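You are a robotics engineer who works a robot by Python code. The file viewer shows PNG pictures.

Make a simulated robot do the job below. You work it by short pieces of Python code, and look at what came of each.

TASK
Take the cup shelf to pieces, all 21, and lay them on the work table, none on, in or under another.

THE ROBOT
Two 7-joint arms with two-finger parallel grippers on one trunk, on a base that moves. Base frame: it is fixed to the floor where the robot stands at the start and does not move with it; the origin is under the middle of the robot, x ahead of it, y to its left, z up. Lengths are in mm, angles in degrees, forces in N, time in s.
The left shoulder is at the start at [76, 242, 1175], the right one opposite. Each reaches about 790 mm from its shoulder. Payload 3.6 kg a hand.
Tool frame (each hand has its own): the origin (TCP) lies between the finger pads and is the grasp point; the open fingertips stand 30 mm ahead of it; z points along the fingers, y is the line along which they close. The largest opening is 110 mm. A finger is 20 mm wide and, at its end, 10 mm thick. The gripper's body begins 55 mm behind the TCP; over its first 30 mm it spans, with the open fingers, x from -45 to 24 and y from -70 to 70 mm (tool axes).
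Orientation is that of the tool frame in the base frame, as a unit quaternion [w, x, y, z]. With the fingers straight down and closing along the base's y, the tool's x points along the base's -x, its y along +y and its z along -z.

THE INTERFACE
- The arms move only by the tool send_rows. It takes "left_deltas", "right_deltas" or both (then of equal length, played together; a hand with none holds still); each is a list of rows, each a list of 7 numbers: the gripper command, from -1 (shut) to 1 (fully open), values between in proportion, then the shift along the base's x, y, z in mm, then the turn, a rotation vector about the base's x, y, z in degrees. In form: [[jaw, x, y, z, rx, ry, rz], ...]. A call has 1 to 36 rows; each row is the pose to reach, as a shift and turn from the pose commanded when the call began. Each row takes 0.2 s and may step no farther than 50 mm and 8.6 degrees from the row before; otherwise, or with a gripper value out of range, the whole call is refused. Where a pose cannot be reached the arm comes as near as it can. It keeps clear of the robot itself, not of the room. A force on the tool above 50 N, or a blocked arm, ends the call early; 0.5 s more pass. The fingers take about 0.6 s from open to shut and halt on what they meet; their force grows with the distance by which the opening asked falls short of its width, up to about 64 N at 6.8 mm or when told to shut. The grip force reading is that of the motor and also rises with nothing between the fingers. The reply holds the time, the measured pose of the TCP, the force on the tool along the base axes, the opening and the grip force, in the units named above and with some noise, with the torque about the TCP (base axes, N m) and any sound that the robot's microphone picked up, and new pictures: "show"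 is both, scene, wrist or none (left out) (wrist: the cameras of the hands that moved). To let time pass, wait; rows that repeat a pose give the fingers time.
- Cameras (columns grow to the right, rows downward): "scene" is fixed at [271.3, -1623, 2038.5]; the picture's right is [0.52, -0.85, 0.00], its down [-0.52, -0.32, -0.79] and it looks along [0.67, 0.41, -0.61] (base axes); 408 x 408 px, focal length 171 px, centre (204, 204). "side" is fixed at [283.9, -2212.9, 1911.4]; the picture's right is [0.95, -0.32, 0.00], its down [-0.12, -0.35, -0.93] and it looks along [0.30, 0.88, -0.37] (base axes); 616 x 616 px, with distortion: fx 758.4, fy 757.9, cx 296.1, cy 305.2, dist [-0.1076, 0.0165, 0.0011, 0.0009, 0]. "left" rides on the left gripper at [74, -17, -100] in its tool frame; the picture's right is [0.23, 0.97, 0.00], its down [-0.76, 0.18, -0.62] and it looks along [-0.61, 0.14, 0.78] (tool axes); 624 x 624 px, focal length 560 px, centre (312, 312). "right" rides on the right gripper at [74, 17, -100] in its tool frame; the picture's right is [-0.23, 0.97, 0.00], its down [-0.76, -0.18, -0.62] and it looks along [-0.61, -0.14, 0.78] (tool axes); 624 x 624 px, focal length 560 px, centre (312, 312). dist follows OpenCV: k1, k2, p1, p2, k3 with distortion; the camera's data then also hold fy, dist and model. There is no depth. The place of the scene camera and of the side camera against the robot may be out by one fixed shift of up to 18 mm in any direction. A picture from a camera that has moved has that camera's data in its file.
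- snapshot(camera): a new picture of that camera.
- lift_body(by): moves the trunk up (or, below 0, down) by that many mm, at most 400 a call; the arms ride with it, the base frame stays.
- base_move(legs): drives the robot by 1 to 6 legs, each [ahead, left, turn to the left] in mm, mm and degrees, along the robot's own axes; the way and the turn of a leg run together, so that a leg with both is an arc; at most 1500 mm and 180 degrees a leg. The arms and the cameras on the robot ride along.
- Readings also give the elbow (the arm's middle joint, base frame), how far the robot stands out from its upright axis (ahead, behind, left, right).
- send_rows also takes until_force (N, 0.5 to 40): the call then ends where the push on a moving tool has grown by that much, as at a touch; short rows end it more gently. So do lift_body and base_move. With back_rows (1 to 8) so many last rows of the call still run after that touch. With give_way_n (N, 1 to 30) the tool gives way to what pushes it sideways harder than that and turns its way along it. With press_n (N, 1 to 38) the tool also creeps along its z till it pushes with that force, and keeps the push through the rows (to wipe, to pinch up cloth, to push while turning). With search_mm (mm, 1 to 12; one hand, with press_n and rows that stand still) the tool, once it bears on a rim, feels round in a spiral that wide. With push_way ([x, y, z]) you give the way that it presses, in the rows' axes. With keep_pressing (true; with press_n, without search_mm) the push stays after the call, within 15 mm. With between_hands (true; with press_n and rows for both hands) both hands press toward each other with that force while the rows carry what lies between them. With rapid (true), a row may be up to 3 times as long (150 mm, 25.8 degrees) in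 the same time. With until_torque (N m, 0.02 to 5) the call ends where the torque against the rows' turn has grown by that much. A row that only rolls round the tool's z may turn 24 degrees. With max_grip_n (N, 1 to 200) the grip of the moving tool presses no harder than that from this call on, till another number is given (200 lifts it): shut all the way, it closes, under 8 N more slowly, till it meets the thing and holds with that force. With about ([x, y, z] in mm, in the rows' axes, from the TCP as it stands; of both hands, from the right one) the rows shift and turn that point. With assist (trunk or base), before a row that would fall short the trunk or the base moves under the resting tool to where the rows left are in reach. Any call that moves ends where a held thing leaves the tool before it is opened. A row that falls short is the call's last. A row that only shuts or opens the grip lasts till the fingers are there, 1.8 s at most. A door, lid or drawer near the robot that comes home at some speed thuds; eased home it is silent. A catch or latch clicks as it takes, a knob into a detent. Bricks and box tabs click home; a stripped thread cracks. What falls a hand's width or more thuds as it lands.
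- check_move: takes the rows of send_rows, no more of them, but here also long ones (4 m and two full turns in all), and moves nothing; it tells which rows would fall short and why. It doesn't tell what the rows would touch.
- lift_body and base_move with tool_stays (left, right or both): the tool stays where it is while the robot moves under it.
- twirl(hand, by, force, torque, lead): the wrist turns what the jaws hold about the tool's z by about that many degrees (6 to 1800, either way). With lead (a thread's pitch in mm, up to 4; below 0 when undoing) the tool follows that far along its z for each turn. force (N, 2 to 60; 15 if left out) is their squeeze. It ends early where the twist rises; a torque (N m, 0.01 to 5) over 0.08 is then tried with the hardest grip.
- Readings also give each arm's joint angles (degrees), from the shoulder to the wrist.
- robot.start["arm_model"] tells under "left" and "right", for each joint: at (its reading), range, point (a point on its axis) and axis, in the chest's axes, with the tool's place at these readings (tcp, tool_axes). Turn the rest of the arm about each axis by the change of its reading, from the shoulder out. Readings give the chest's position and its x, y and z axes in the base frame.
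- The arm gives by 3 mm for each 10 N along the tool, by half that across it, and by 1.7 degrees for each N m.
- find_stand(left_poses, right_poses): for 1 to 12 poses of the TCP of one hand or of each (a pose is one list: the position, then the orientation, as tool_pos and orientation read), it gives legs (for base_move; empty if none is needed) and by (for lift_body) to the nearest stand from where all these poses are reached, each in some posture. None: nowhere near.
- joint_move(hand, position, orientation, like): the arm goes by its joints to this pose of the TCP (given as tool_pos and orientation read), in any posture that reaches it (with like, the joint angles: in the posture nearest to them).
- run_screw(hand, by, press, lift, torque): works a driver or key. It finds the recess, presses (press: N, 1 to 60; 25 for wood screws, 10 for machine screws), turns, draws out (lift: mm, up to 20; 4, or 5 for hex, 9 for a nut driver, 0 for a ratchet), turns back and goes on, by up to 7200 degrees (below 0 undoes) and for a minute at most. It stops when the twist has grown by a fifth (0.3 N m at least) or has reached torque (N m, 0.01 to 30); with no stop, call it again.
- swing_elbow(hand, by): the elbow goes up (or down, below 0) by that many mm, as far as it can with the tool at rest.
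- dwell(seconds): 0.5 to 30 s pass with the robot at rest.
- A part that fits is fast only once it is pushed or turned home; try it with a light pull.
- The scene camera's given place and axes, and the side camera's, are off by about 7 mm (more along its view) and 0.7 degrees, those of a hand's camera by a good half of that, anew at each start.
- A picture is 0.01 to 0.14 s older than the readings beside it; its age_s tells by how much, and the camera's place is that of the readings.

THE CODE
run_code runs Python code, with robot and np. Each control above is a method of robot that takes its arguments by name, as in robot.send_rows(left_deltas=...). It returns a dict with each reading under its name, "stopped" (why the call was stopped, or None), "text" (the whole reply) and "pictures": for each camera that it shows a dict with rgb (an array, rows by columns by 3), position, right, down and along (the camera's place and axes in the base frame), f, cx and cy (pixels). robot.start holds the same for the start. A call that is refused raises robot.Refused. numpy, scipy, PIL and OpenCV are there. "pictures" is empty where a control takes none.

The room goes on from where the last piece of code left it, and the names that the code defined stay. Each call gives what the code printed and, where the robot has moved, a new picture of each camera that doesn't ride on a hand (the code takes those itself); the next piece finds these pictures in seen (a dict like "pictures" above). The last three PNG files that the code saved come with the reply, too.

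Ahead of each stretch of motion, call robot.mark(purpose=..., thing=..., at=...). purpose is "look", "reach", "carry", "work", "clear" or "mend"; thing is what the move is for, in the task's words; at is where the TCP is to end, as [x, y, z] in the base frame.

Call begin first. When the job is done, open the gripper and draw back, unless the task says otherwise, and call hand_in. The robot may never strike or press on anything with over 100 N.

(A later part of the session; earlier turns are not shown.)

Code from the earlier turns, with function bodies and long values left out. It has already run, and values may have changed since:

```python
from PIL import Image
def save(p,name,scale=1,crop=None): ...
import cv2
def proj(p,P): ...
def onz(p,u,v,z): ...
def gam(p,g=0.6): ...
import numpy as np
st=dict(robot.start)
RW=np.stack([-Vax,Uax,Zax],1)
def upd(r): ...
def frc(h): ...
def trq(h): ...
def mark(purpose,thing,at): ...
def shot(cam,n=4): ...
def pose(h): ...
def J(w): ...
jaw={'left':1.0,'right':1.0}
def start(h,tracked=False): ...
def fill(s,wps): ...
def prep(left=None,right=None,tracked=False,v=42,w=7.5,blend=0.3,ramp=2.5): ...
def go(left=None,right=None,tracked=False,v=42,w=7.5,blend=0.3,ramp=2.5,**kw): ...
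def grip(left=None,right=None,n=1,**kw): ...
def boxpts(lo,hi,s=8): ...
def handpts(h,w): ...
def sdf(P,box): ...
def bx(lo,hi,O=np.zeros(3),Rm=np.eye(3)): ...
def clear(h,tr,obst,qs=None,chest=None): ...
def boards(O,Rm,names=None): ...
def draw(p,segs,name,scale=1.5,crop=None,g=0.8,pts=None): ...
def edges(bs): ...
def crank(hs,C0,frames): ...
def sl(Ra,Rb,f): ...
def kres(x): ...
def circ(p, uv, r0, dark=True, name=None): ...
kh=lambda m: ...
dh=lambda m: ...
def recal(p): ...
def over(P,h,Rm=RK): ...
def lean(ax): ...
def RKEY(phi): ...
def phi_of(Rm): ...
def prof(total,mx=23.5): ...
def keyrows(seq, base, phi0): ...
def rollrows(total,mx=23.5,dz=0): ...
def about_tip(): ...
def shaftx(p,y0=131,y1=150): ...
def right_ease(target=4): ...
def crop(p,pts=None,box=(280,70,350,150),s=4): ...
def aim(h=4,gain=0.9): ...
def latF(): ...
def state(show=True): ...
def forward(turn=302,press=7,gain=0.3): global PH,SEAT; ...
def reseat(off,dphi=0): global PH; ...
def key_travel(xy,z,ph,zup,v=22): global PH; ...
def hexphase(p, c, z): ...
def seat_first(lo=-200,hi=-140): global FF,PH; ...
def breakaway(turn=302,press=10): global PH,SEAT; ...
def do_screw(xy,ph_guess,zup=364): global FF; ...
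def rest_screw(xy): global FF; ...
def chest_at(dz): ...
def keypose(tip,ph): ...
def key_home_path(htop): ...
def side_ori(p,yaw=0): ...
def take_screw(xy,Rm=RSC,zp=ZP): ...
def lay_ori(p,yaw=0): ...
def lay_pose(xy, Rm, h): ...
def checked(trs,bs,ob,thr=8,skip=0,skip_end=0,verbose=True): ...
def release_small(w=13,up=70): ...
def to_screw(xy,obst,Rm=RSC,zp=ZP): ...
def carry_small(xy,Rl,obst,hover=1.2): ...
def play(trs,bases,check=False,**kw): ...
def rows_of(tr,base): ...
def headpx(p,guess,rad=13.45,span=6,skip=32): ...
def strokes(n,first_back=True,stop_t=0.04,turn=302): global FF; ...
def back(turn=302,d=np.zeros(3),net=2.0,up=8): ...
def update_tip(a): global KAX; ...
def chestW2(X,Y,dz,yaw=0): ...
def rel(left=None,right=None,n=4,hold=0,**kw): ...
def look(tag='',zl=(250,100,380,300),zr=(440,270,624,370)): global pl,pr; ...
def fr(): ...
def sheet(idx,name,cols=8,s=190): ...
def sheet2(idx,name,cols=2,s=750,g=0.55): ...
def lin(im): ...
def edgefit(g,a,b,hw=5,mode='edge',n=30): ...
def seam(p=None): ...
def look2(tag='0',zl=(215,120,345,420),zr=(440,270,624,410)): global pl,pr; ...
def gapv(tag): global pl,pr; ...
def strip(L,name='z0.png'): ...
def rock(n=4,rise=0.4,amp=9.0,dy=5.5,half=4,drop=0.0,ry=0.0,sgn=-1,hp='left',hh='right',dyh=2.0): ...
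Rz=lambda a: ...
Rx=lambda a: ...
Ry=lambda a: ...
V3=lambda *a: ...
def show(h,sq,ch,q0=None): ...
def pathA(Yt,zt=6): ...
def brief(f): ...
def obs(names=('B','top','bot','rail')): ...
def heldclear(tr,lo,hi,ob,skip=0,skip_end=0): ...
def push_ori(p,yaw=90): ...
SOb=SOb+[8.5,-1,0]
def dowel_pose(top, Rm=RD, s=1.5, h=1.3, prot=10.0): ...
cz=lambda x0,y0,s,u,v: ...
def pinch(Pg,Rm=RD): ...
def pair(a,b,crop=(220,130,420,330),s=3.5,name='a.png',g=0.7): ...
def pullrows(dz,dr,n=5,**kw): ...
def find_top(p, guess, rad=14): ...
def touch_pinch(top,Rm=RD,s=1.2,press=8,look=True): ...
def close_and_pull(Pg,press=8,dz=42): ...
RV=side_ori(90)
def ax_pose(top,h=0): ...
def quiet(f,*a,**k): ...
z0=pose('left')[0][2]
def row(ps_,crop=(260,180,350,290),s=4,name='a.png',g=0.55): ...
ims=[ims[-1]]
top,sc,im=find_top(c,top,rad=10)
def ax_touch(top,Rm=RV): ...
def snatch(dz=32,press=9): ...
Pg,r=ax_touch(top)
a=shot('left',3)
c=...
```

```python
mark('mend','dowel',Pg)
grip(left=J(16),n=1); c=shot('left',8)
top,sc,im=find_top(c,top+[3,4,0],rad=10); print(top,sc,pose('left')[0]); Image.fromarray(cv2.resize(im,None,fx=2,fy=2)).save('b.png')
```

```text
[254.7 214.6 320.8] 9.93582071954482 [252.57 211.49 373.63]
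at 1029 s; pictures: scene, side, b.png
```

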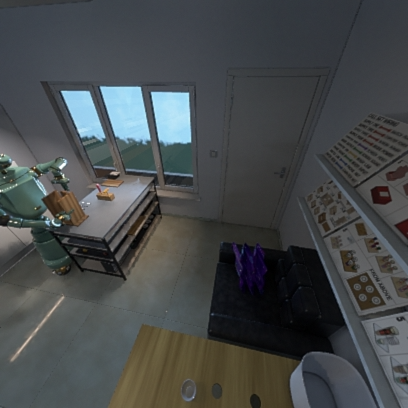

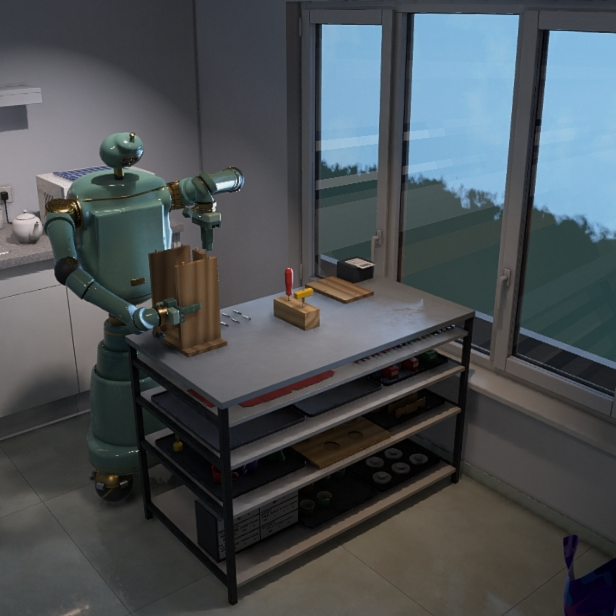

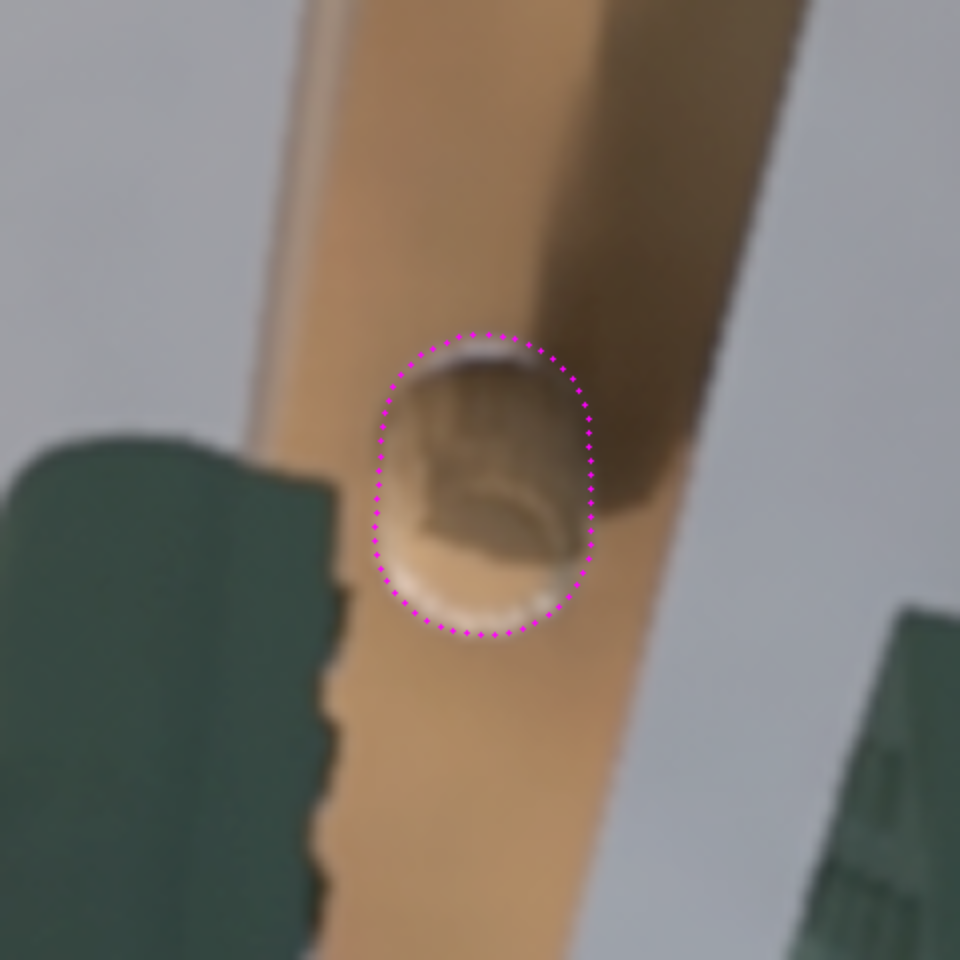

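```python
SOb=SOb+[5.5,5,0]
topb=top.copy(); top=V3(top[0]+0.5,top[1]-103,320.8); Pg=ax_pose(top)
mark('reach','dowel',Pg)
trs,bs=prep([(Pg+[0,25,30],RV,J(16)),(Pg+[0,0,20],RV,J(16))],v=28,ramp=2)
if checked(trs,bs,obs(),thr=3):
    play(trs,bs); c=shot('left',6); print(pose('left')[0],st['left_joint angles'])
    top,sc,im=find_top(c,top); print(top,sc); Image.fromarray(im).save('a.png'); save(gam(c,.7),'l.png',1.5)
```

```text
left 6 margin 22 err 0.0 [ 119.   -1. -104.   58. -100.  111.  -70.] [(('finger', 'top'), 8.4, 5), (('finger', 'rail'), 40.2, 0)]
[254.25 112.76 360.17] [114.1, 0.0, -94.4, 58.3, -112.3, 117.5, -71.0]
[256.  111.4 320.8] 7.33805683929636
at 1030 s; pictures: scene, side, a.png, l.png
```

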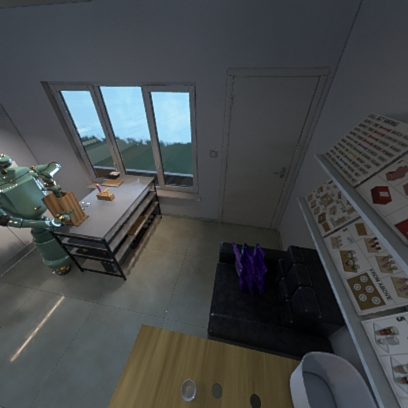

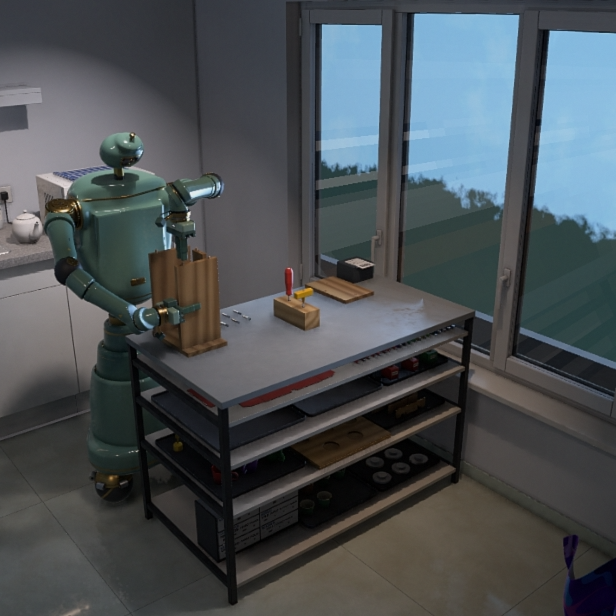

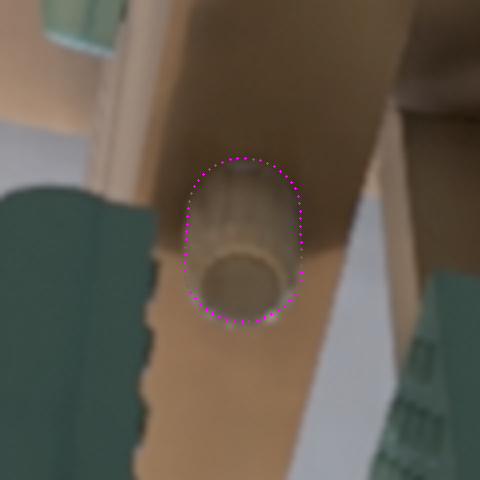

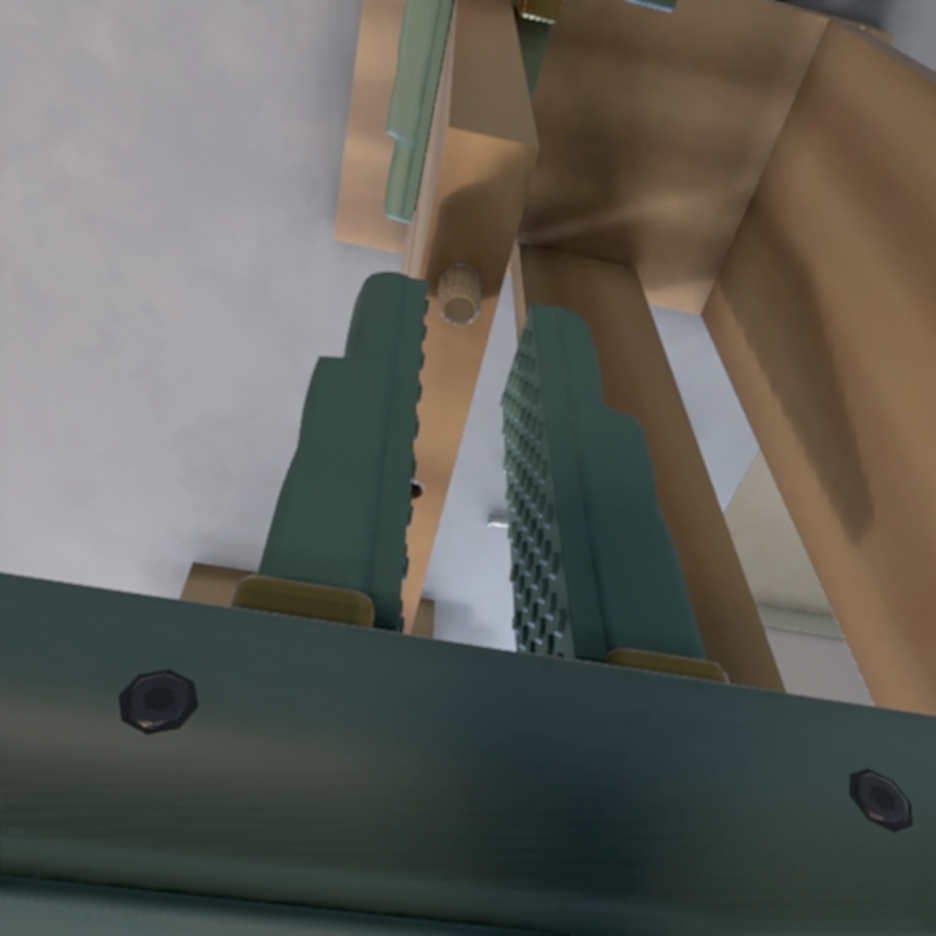

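```python
Pg=ax_pose(top,h=1.3); t,R=pose('left'); d=Pg+[0,0,1.5]-t
jaw['left']=J(13.5)
r=quiet(rel,left=list(d),right=[0,0,-14.5],n=5,hold=1); fr()
c=shot('left',4); top,sc,im=find_top(c,top,rad=8); Pg=ax_pose(top,h=1.3); t,R=pose('left'); print(top,sc,'err',t-Pg)
row([c],crop=(240,120,400,310),s=4)
```

```text
left [259.4 110.  342.3] F [-0.7 -0.4 -0.3] M [-0.03 -0.01  0.02] z [ 0. -0. -1.] x [-0. -1.  0.] w 13.4
  right [256.9 132.4 156.6] F [-5.4 -2.6 37.2] M [-0.4   0.19 -0.06] z [-0.01  1.    0.01] x [-0.    0.01 -1.  ] w 15.4
[257.4 111.6 320.8] 8.364409941962737 err [ 0.84 -0.64  2.18]
at 1032 s; pictures: scene, side, a.png
```

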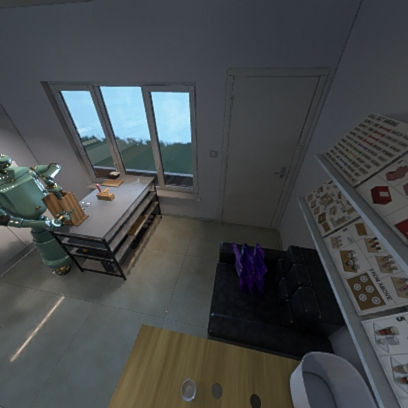

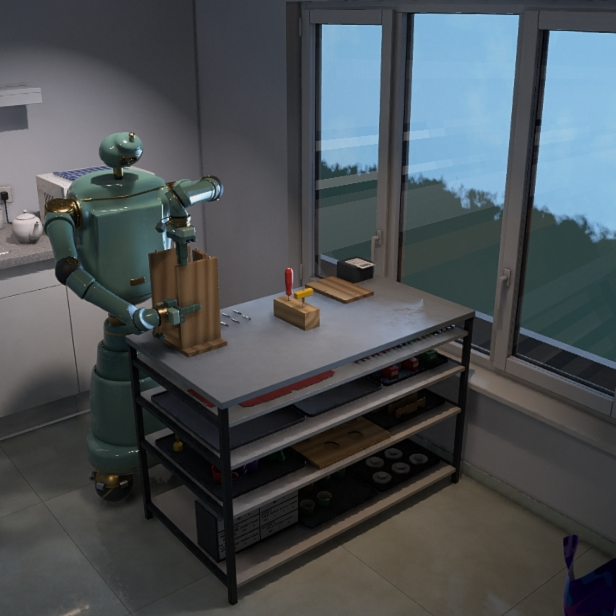

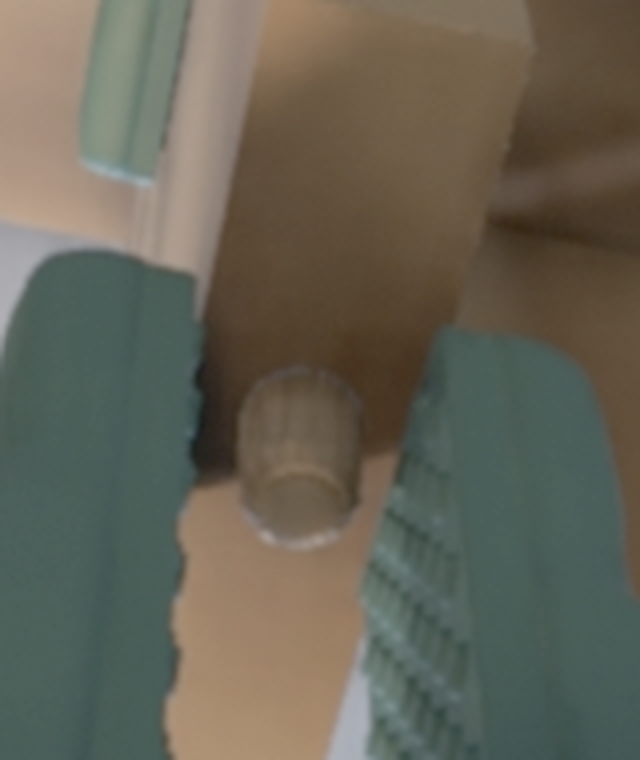

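```python
r=quiet(rel,left=[-0.6,0.8,-2.2],right=[0,0,-1.7],n=1,hold=1); fr(); a=shot('left',3); print(pose('left')[0])
def tug(dz=36,pre=0.0,**kw):
    t,R=pose('left'); mark('work','dowel',t+[0,0,dz]); jaw['left']=-1
    Lr=[[-1,0,0,pre,0,0,0],[-1,0,0,pre,0,0,0],[-1,0,0,float(dz),0,0,0],[-1,0,0,float(dz),0,0,0]]
    t0=st['clock']; r=upd(robot.send_rows(left_deltas=Lr,**kw)); print(r['stopped'],round(st['clock']-t0,2)); fr(); return r
if frc('left')[2]<8:
    r=tug(36,pre=0.0 if frc('left')[2]<1.5 else 0.6); c=shot('left',4); row([a,c],crop=(240,120,400,310),s=4)
    ps=shot('side',8); draw(ps,[],'s.png',10,(155,215,235,285))
```

```text
left [258.4 111.6 341.1] F [0.5 0.5 1.6] M [-0.02  0.02 -0.01] z [ 0.01  0.   -1.  ] x [-0. -1. -0.] w 13.4
  right [256.8 132.3 156.5] F [-5.6 -2.6 40.6] M [-0.66  0.25 -0.01] z [-0.02  1.    0.01] x [-0.    0.01 -1.  ] w 15.4
[256.05 113.15 342.14]
stopped in row 4 (left hand): the held thing left the tool; the commanded pose is now the measured one 1.7
  left [261.  111.5 377.4] F [0.1 0.3 0.8] M [ 0.02 -0.02  0.01] z [-0. -0. -1.] x [-0. -1.  0.] w 0.2
  right [260.6 132.4 156.7] F [-2.3  0.8  4.3] M [0.01 0.11 0.15] z [-0.02  1.    0.02] x [-0.    0.02 -1.  ] w 15.4
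at 1034 s; pictures: scene, side, a.png, s.png
```

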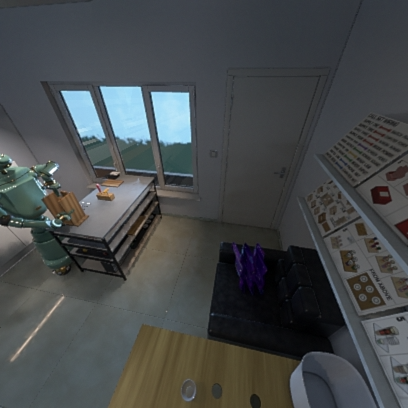

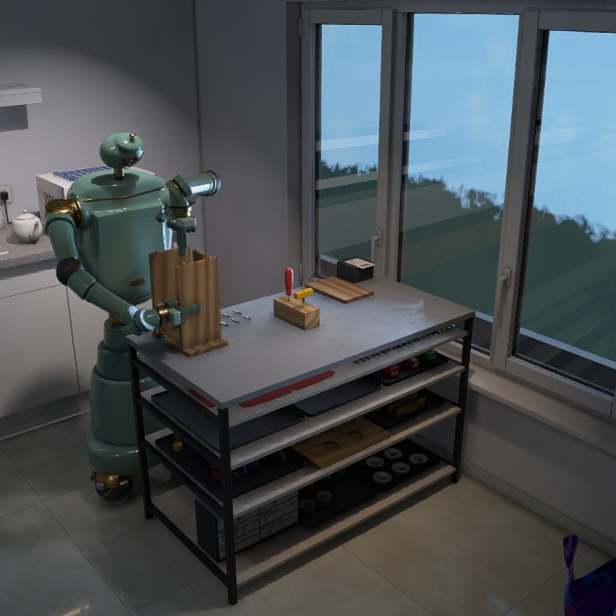

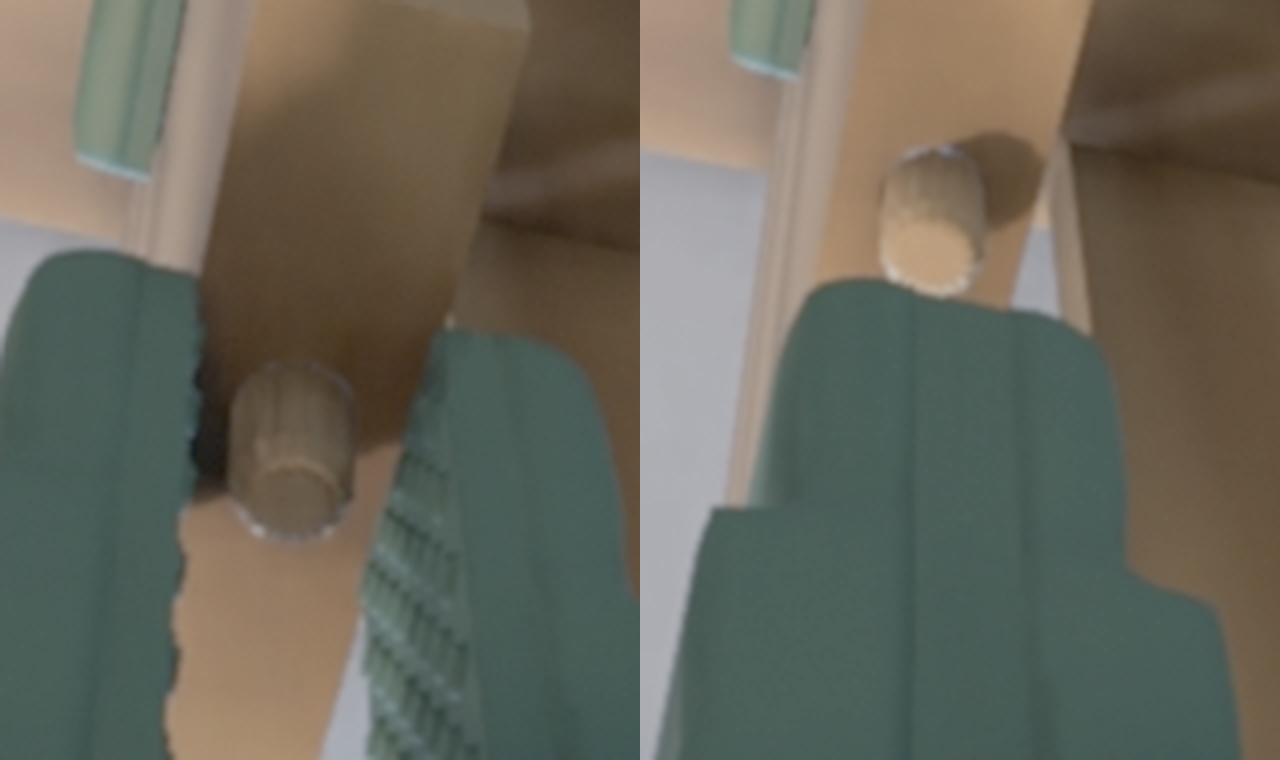

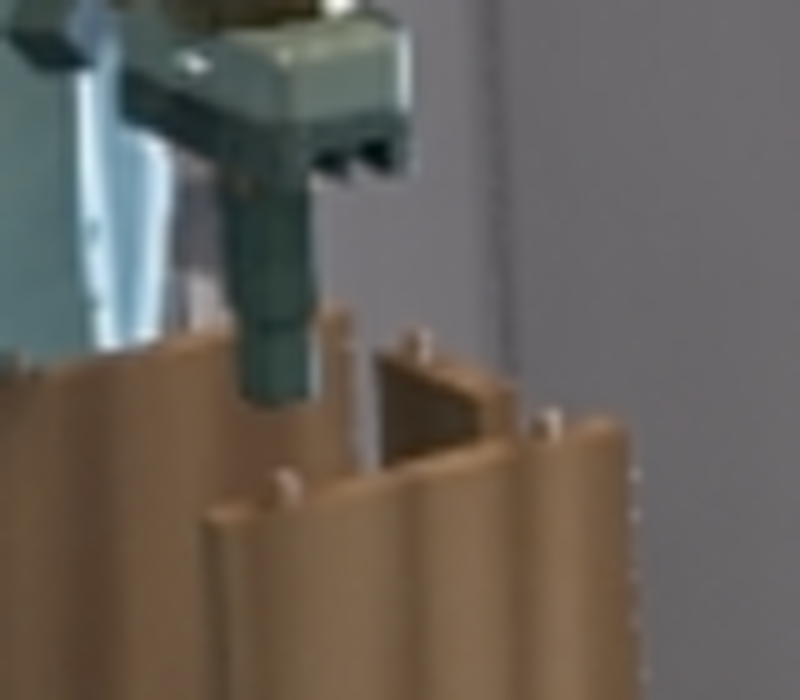

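```python
from scipy.optimize import minimize
def fit_len(p,guess,zend=310.6):
    g=cv2.GaussianBlur(p['rgb'].astype(np.float32),(0,0),0.6); gx=cv2.Sobel(g,cv2.CV_32F,1,0); gy=cv2.Sobel(g,cv2.CV_32F,0,1)
    an=np.linspace(0,2*np.pi,60,endpoint=False); ring=np.c_[np.cos(an),np.sin(an),0*an]
    def circ(c,r):
        uv=proj(p,ring*r+c); d=np.roll(uv,-1,0)-np.roll(uv,1,0); d/=np.linalg.norm(d,axis=1)[:,None]; return uv,np.c_[-d[:,1],d[:,0]]
    return circ
def zoom(p,guess,L,zend=310.6,s=8,g=.6,hw=30):
    an=np.linspace(0,2*np.pi,36,endpoint=False); ring=np.c_[np.cos(an),np.sin(an),0*an]; c0=V3(guess[0],guess[1],zend)
    u,v=np.round(proj(p,c0+[0,0,5])).astype(int)
    im=cv2.resize(np.ascontiguousarray(gam(p,g)['rgb'][v-hw:v+hw,u-hw:u+hw]),None,fx=s,fy=s,interpolation=cv2.INTER_CUBIC)
    for X_,col in((ring*4+c0,(255,0,255)),(ring*2.7+c0+[0,0,L],(0,255,0))):
        for a_ in proj(p,X_): cv2.circle(im,tuple(int(x) for x in (a_-[u-hw,v-hw]+.5)*s),1,col,-1)
    return im
c=shot('left',10); ims=[]
for p,gs in((a,top),(c,top+[3,0,0])):
    tp,sc,_=find_top(p,gs,rad=10); print(tp,sc); ims.append(zoom(p,tp,10.2))
Image.fromarray(np.hstack(ims)).save('a.png')
```

```text
[255.8 112.4 320.8] 7.510111338795544
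[259.6 112.4 320.8] 10.918062800747455
at 1034 s; pictures: a.png
```

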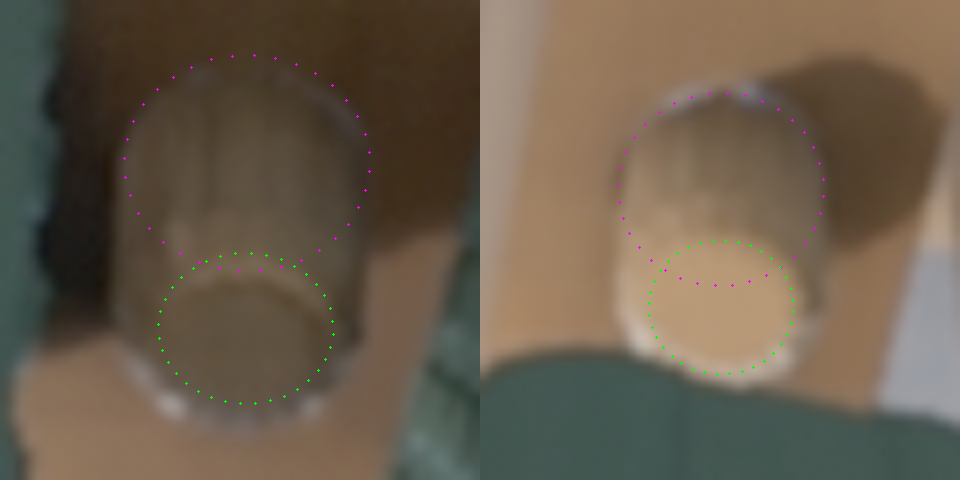

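```python
top=tp.copy()
def set_on(top,press=15.5,zt=341.6,Rm=RV):
    Pg=V3(top[0],top[1],zt); t,R=pose('left'); mark('reach','dowel',Pg)
    if jaw['left']<J(13): grip(left=J(14),n=1)
    jaw['left']=J(13.5); d=Pg+[0,0,2.5]-t
    quiet(rel,left=list(d),right=[-1.2*press/15,0,-press] if press else None,n=5,hold=1)
    c=shot('left',4); top,sc,im=find_top(c,top,rad=8); Pg=V3(top[0],top[1]+0.5,zt); t,R=pose('left'); print('top',top,round(sc,1),'err',t-Pg,'Fr',frc('right'),'Fl',frc('left'))
    e=Pg-t; e[:2]=np.clip(e[:2],-3,3); e[2]=np.clip(e[2],-5,1)
    quiet(rel,left=list(e),n=1,hold=1); print('set',pose('left')[0],frc('left'))
    return top,shot('left',4)
top,a=set_on(top)
row([a],crop=(240,120,400,310),s=4)
```

```text
top [257.8 111.8 320.8] 7.4 err [-2.64 -0.41  8.7 ] Fr [-1.89 -4.95 42.3 ] Fl [ 0.29  0.21 14.5 ]
set [254.68 112.87 351.  ] [-3.44  0.18 26.6 ]
at 1038 s; pictures: scene, side, a.png
```

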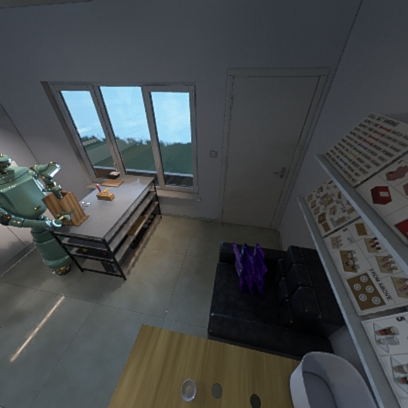

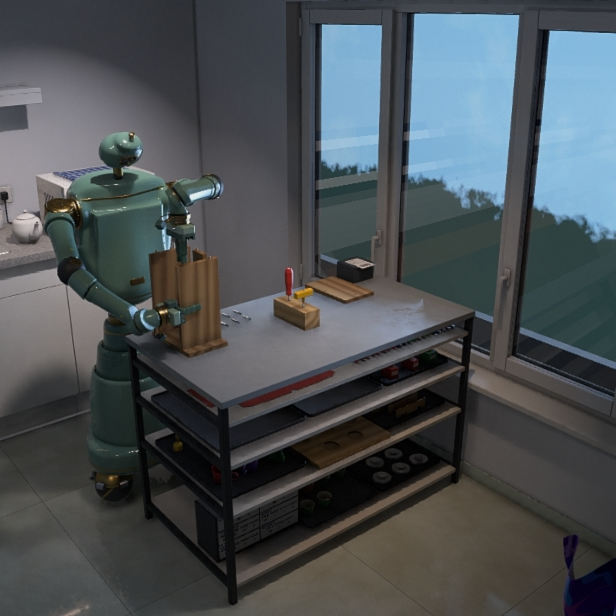

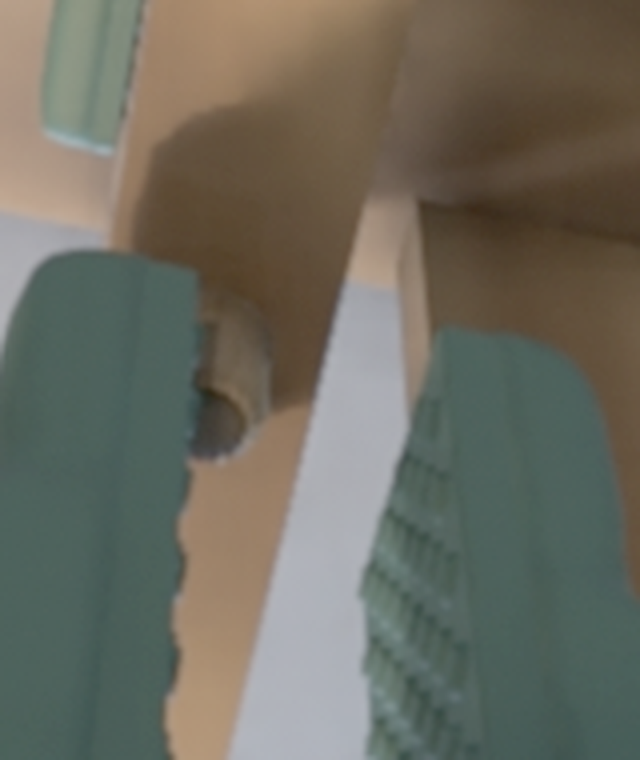

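```python
mark('mend','dowel',V3(258,112,342))
quiet(rel,left=[2.5,0,12.5],n=2,hold=1); fr()
def servo_down(top,zt=341.6,zh=353.5):
    for it in range(3):
        c=shot('left',4); top,sc,im=find_top(c,top,rad=8); t,R=pose('left'); e=V3(top[0],top[1]+0.5,zt)-t
        print('top',top,round(sc,1),'err',-e,'Fl',frc('left'))
        if t[2]>zt+7:
            if np.abs(e[:2]).max()>1.6 and it==0: quiet(rel,left=[e[0],e[1],min(0,zh-t[2])],n=1,hold=1); continue
            quiet(rel,left=[e[0],e[1],e[2]+0.3],n=3,hold=1)
            if frc('left')[2]>7: print('blocked',frc('left')); return top,None
        else: break
    return top,c
top,a=servo_down(V3(259,112,320.8)); fr()
if a is not None: row([a],crop=(240,120,400,310),s=4)
```

```text
left [260.1 111.  352.2] F [ 0.2 -0.9 -0.4] M [0.02 0.02 0.04] z [ 0.  0. -1.] x [-0. -1. -0.] w 14.4
  right [260.5 132.5 156.3] F [-3.7 -4.7 41.1] M [-0.54  0.18  0.3 ] z [-0.02  1.    0.02] x [-0.    0.02 -1.  ] w 15.4
top [255.  111.2 320.8] 7.6 err [ 4.8   0.29 11.48] Fl [ 0.2  -0.92 -0.4 ]
top [253.6 110.6 320.8] 7.4 err [4.12 0.43 8.75] Fl [0.45 0.37 0.6 ]
top [252.  106.8 320.8] 7.5 err [2.74 4.19 1.4 ] Fl [ 5.82 -1.25 -0.2 ]
  left [254.6 111.6 343.8] F [ 5.8 -1.2 -0.2] M [-0.04 -0.2  -0.02] z [ 0.01  0.   -1.  ] x [-0. -1. -0.] w 14.2
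  right [260.7 132.7 156.2] F [-6.  -4.  40.4] M [-0.52  0.12 -0.34] z [-0.02  1.    0.03] x [ 0.    0.03 -1.  ] w 15.4
at 1041 s; pictures: scene, side, a.png
```

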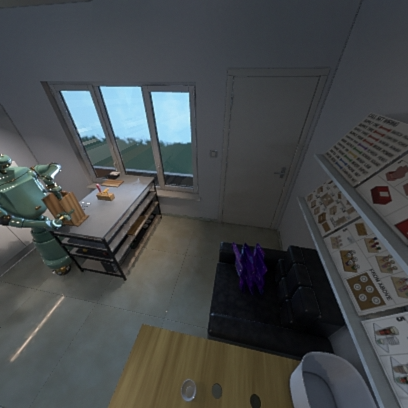

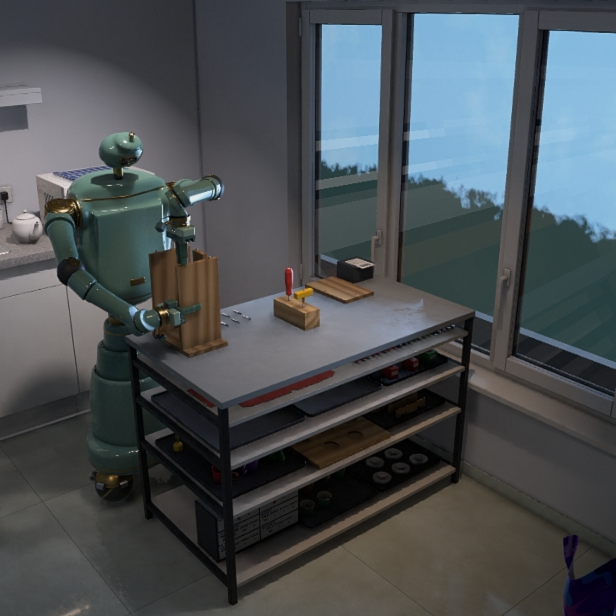

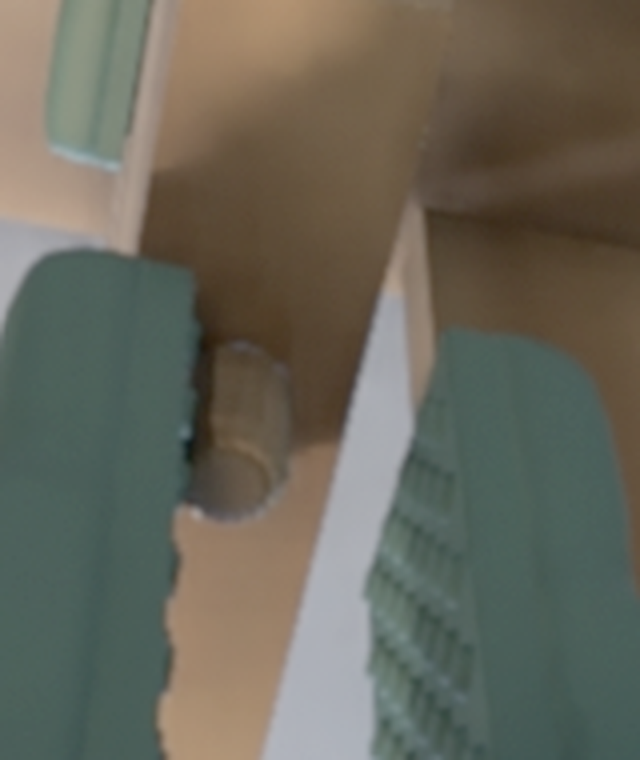

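```python
quiet(rel,left=[4.8,0.5,-1.2],n=2,hold=1); fr(); a=shot('left',4); print(pose('left')[0])
row([a],crop=(240,120,400,310),s=4)
```

```text
left [258.5 111.4 340.9] F [-0.4  0.  -0.1] M [-0.03 -0.01  0.  ] z [ 0. -0. -1.] x [-0. -1.  0.] w 13.8
  right [261.3 132.7 156. ] F [-3.5 -4.3 38.4] M [-0.57  0.24  0.37] z [-0.02  1.    0.02] x [ 0.    0.02 -1.  ] w 15.4
[258.48 111.79 340.52]
at 1042 s; pictures: scene, side, a.png
```

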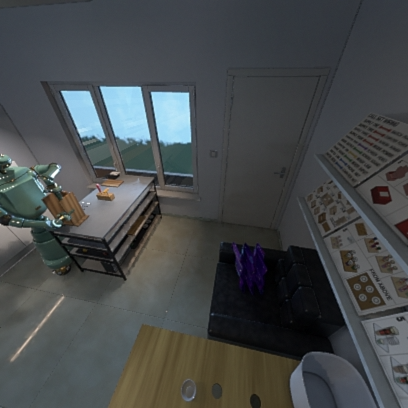

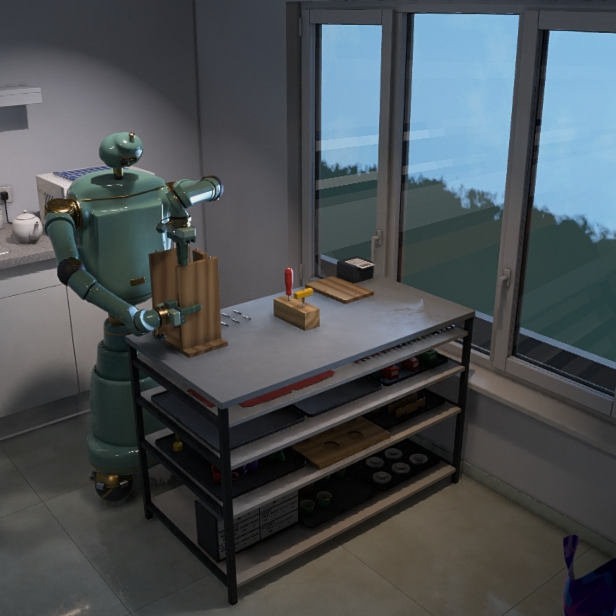

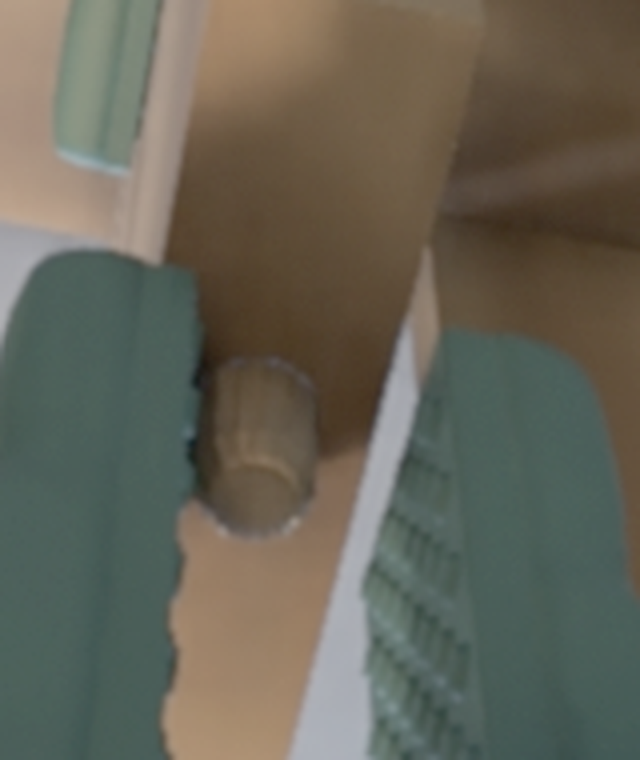

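```python
def flick(dz=75,e=(0,0,0),**kw):
    t,R=pose('left'); mark('work','dowel',t+[0,0,dz]); j=jaw['left']; jaw['left']=-1
    d=[float(x) for x in RW@np.array(e,float)]; up=[d[0],d[1],float(dz)]
    Lr=([[j]+d+[0,0,0]] if np.abs(e).max()>0.8 else [])+[[-1]+d+[0,0,0]]*2+[[-1]+up+[0,0,0]]*2
    t0=st['clock']; r=upd(robot.send_rows(left_deltas=Lr,rapid=True,**kw)); print(r['stopped'],round(st['clock']-t0,2),[l for l in r['text'].split('\n') if 'sound' in l or 'stops so far' in l]); fr(); return r
r=flick(75,(2.3,0,0.2)); c=shot('left',4); row([a,c],crop=(240,60,400,310),s=4)
ps=shot('side',8); draw(ps,[],'s.png',10,(155,205,235,285))
```

```text
stopped in row 5 (left hand): the held thing left the tool; the commanded pose is now the measured one 1.7 ['stops so far: 1, the hardest at 53 N']
  left [263.7 112.  414.6] F [ 0.4 -0.  -0.2] M [-0.01 -0.02  0.  ] z [ 0.   -0.01 -1.  ] x [ 0.   -1.    0.01] w 0.0
  right [262.5 132.8 155.2] F [-0.7 -0.6  0.9] M [0.15 0.09 0.36] z [-0.04  1.    0.03] x [ 0.    0.03 -1.  ] w 15.4
at 1044 s; pictures: scene, side, a.png, s.png
```

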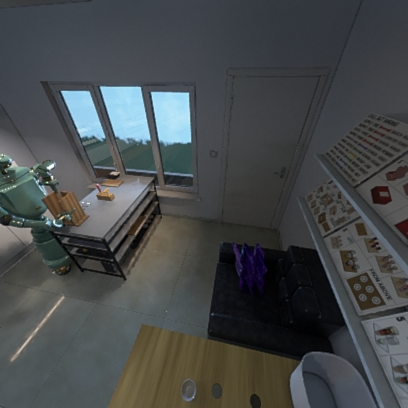

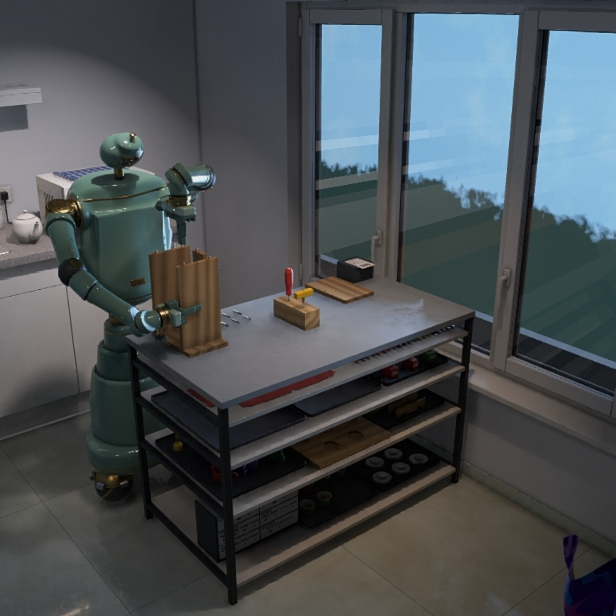

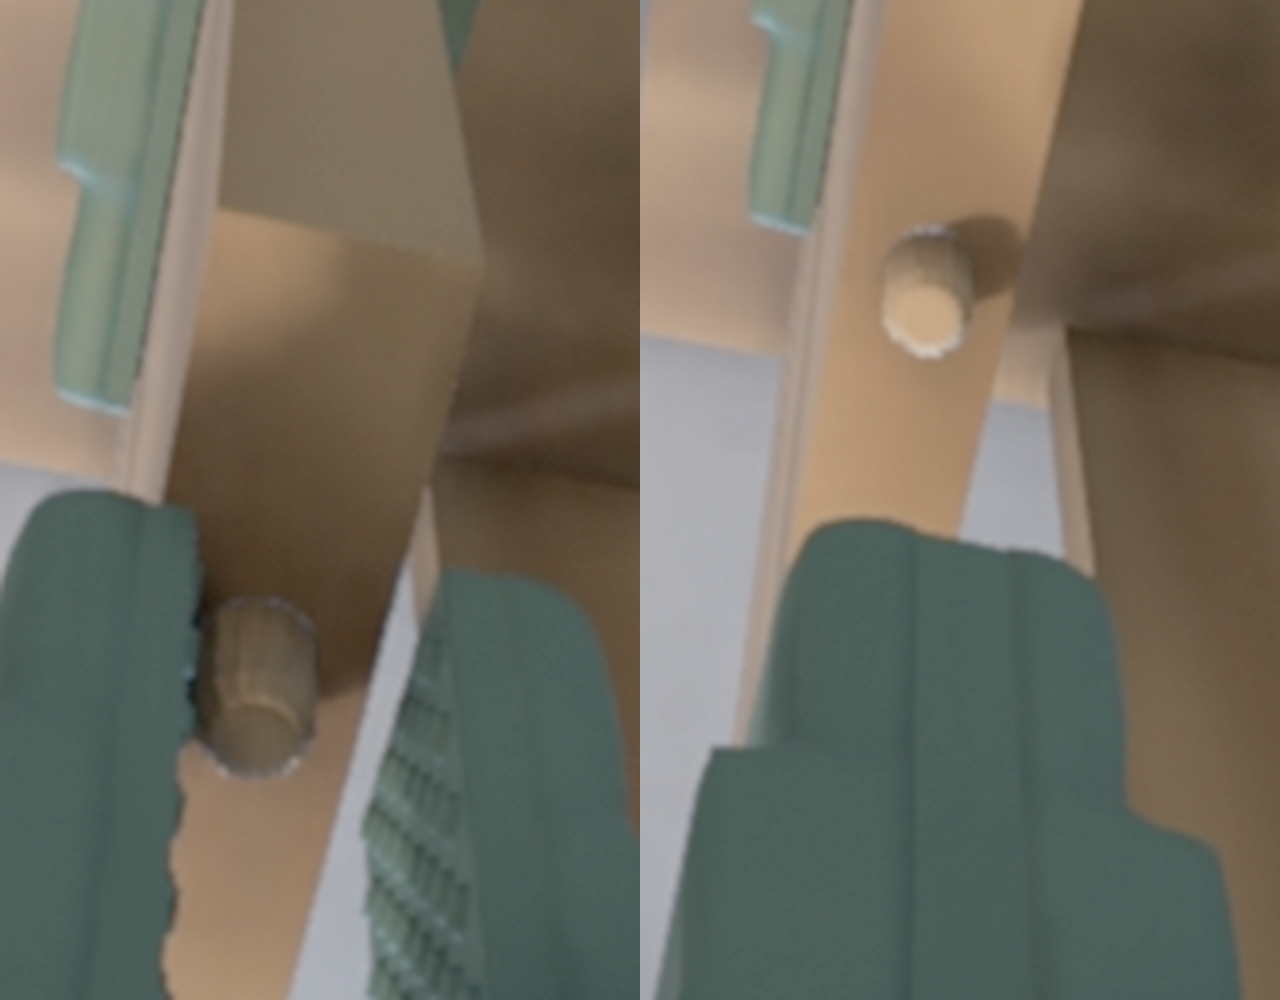

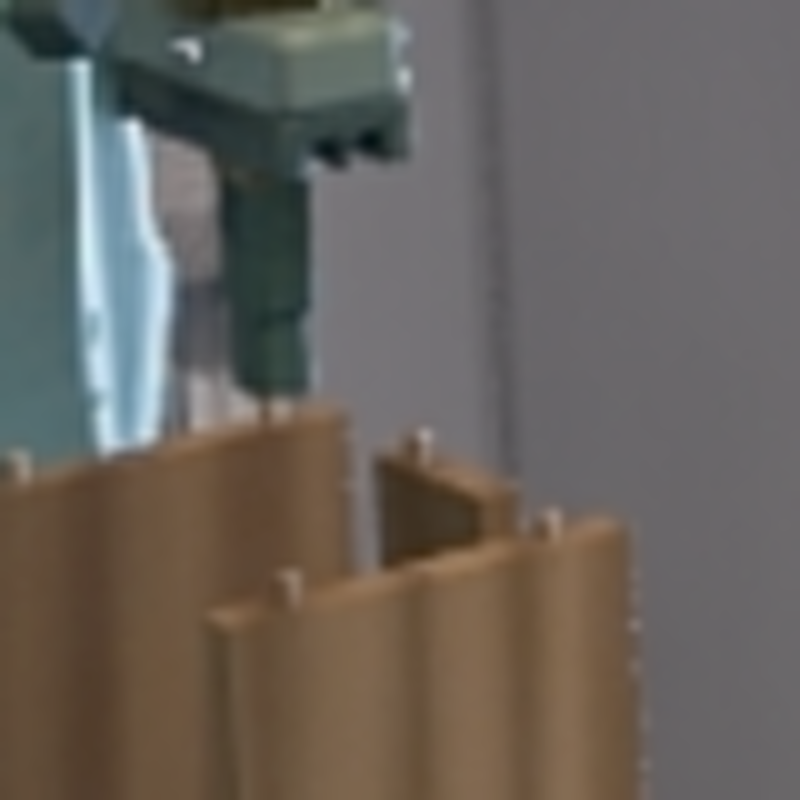

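```python
c=shot('left',12)
def measure(p,base_rim_uv,top_uv,zend=310.6):
    b=onz(p,*base_rim_uv,zend); d=b-p['position']; d[2]=0; d/=np.linalg.norm(d); c0=b+d*4     # axis from the near rim of the hole
    Ls=np.arange(5,35,.05); e=[np.linalg.norm(proj(p,c0+[0,0,L])-top_uv) for L in Ls]; return c0,Ls[int(np.argmin(e))],min(e)
save(gam(c,.7),'a.png',16,(290,105,335,160)); save(gam(a,.55),'b.png',16,(280,202,330,262))
```

```text
at 1044 s; pictures: a.png, b.png
```

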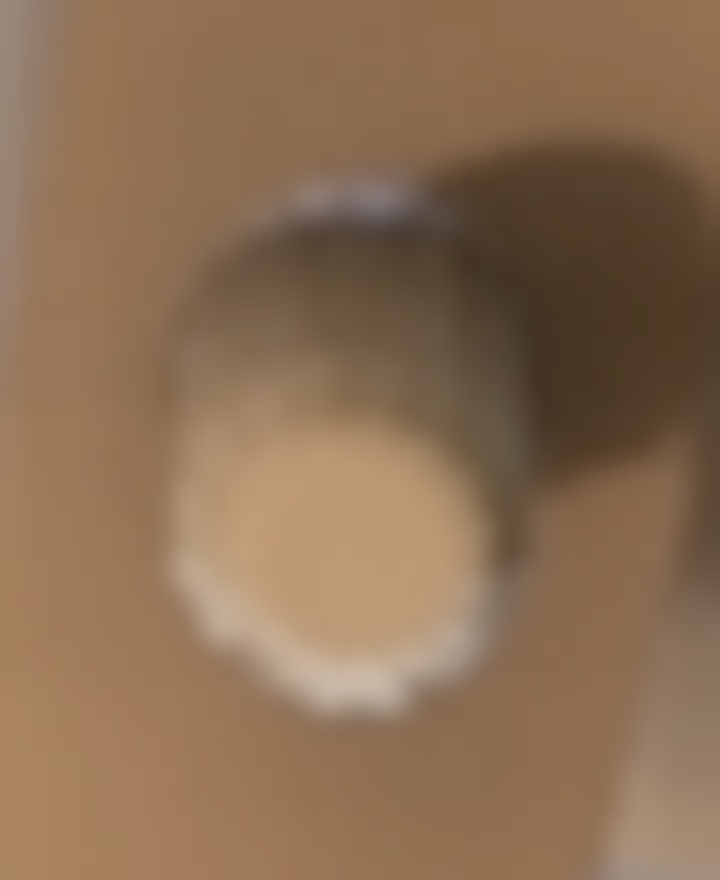

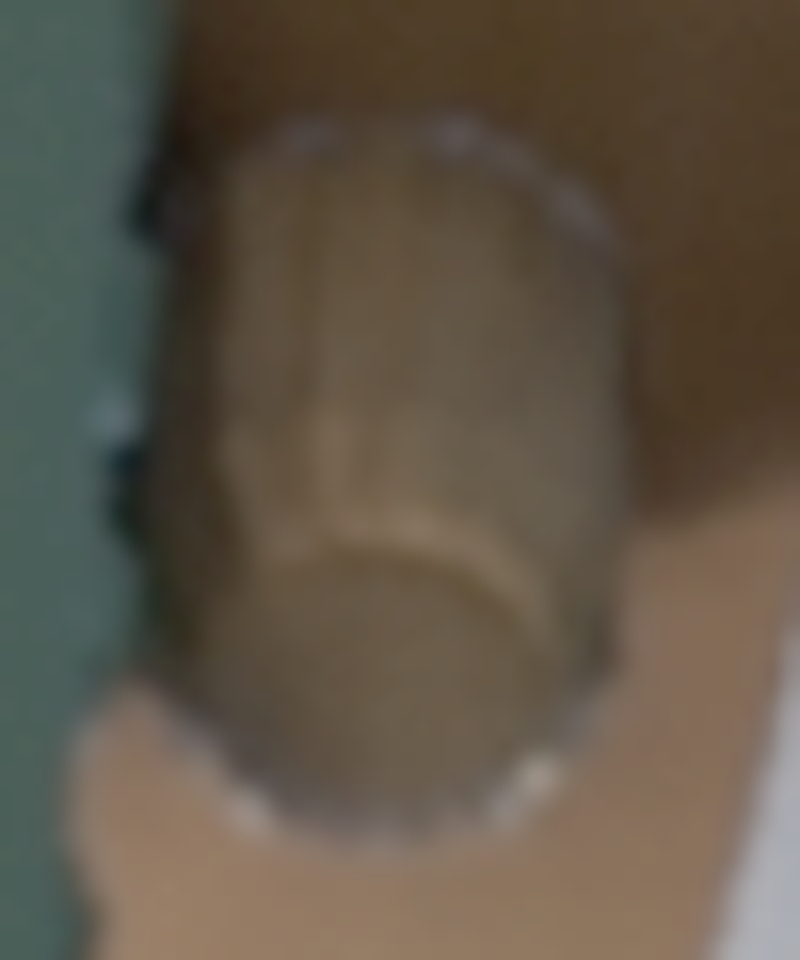

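```python
print(measure(c,cz(290,105,16,358,205),np.array(cz(290,105,16,352,540))))
print(measure(a,cz(280,202,16,390,130),np.array(cz(280,202,16,375,685))))
```

```text
(array([260.73, 112.5 , 310.6 ]), np.float64(9.649999999999984), np.float64(0.38771628189816965))
(array([260.66, 111.11, 310.6 ]), np.float64(10.199999999999982), np.float64(0.09911651752410718))
at 1044 s; pictures: none, as the robot has not moved
```

```python
top=V3(260.7,112,320.8); mark('reach','dowel',ax_pose(top))
r=go([(ax_pose(top)+[0,0,30],RV,J(15)),(ax_pose(top)+[0,0,17],RV,J(15))],v=[30,14],ramp=1.5)
c=shot('left',6); tp,sc,im=find_top(c,top,rad=6); print(tp,sc,pose('left')[0]); Image.fromarray(im).save('b.png')
print([l for l in r['text'].split('\n') if 'allow' in l])
```

```text
[262.3 110.8 320.8] 7.856604014949287 [259.55 109.77 359.41]
["left joints allow a turn about the tool's z of: [100.0, -260.0]"]
at 1046 s; pictures: scene, side, b.png
```

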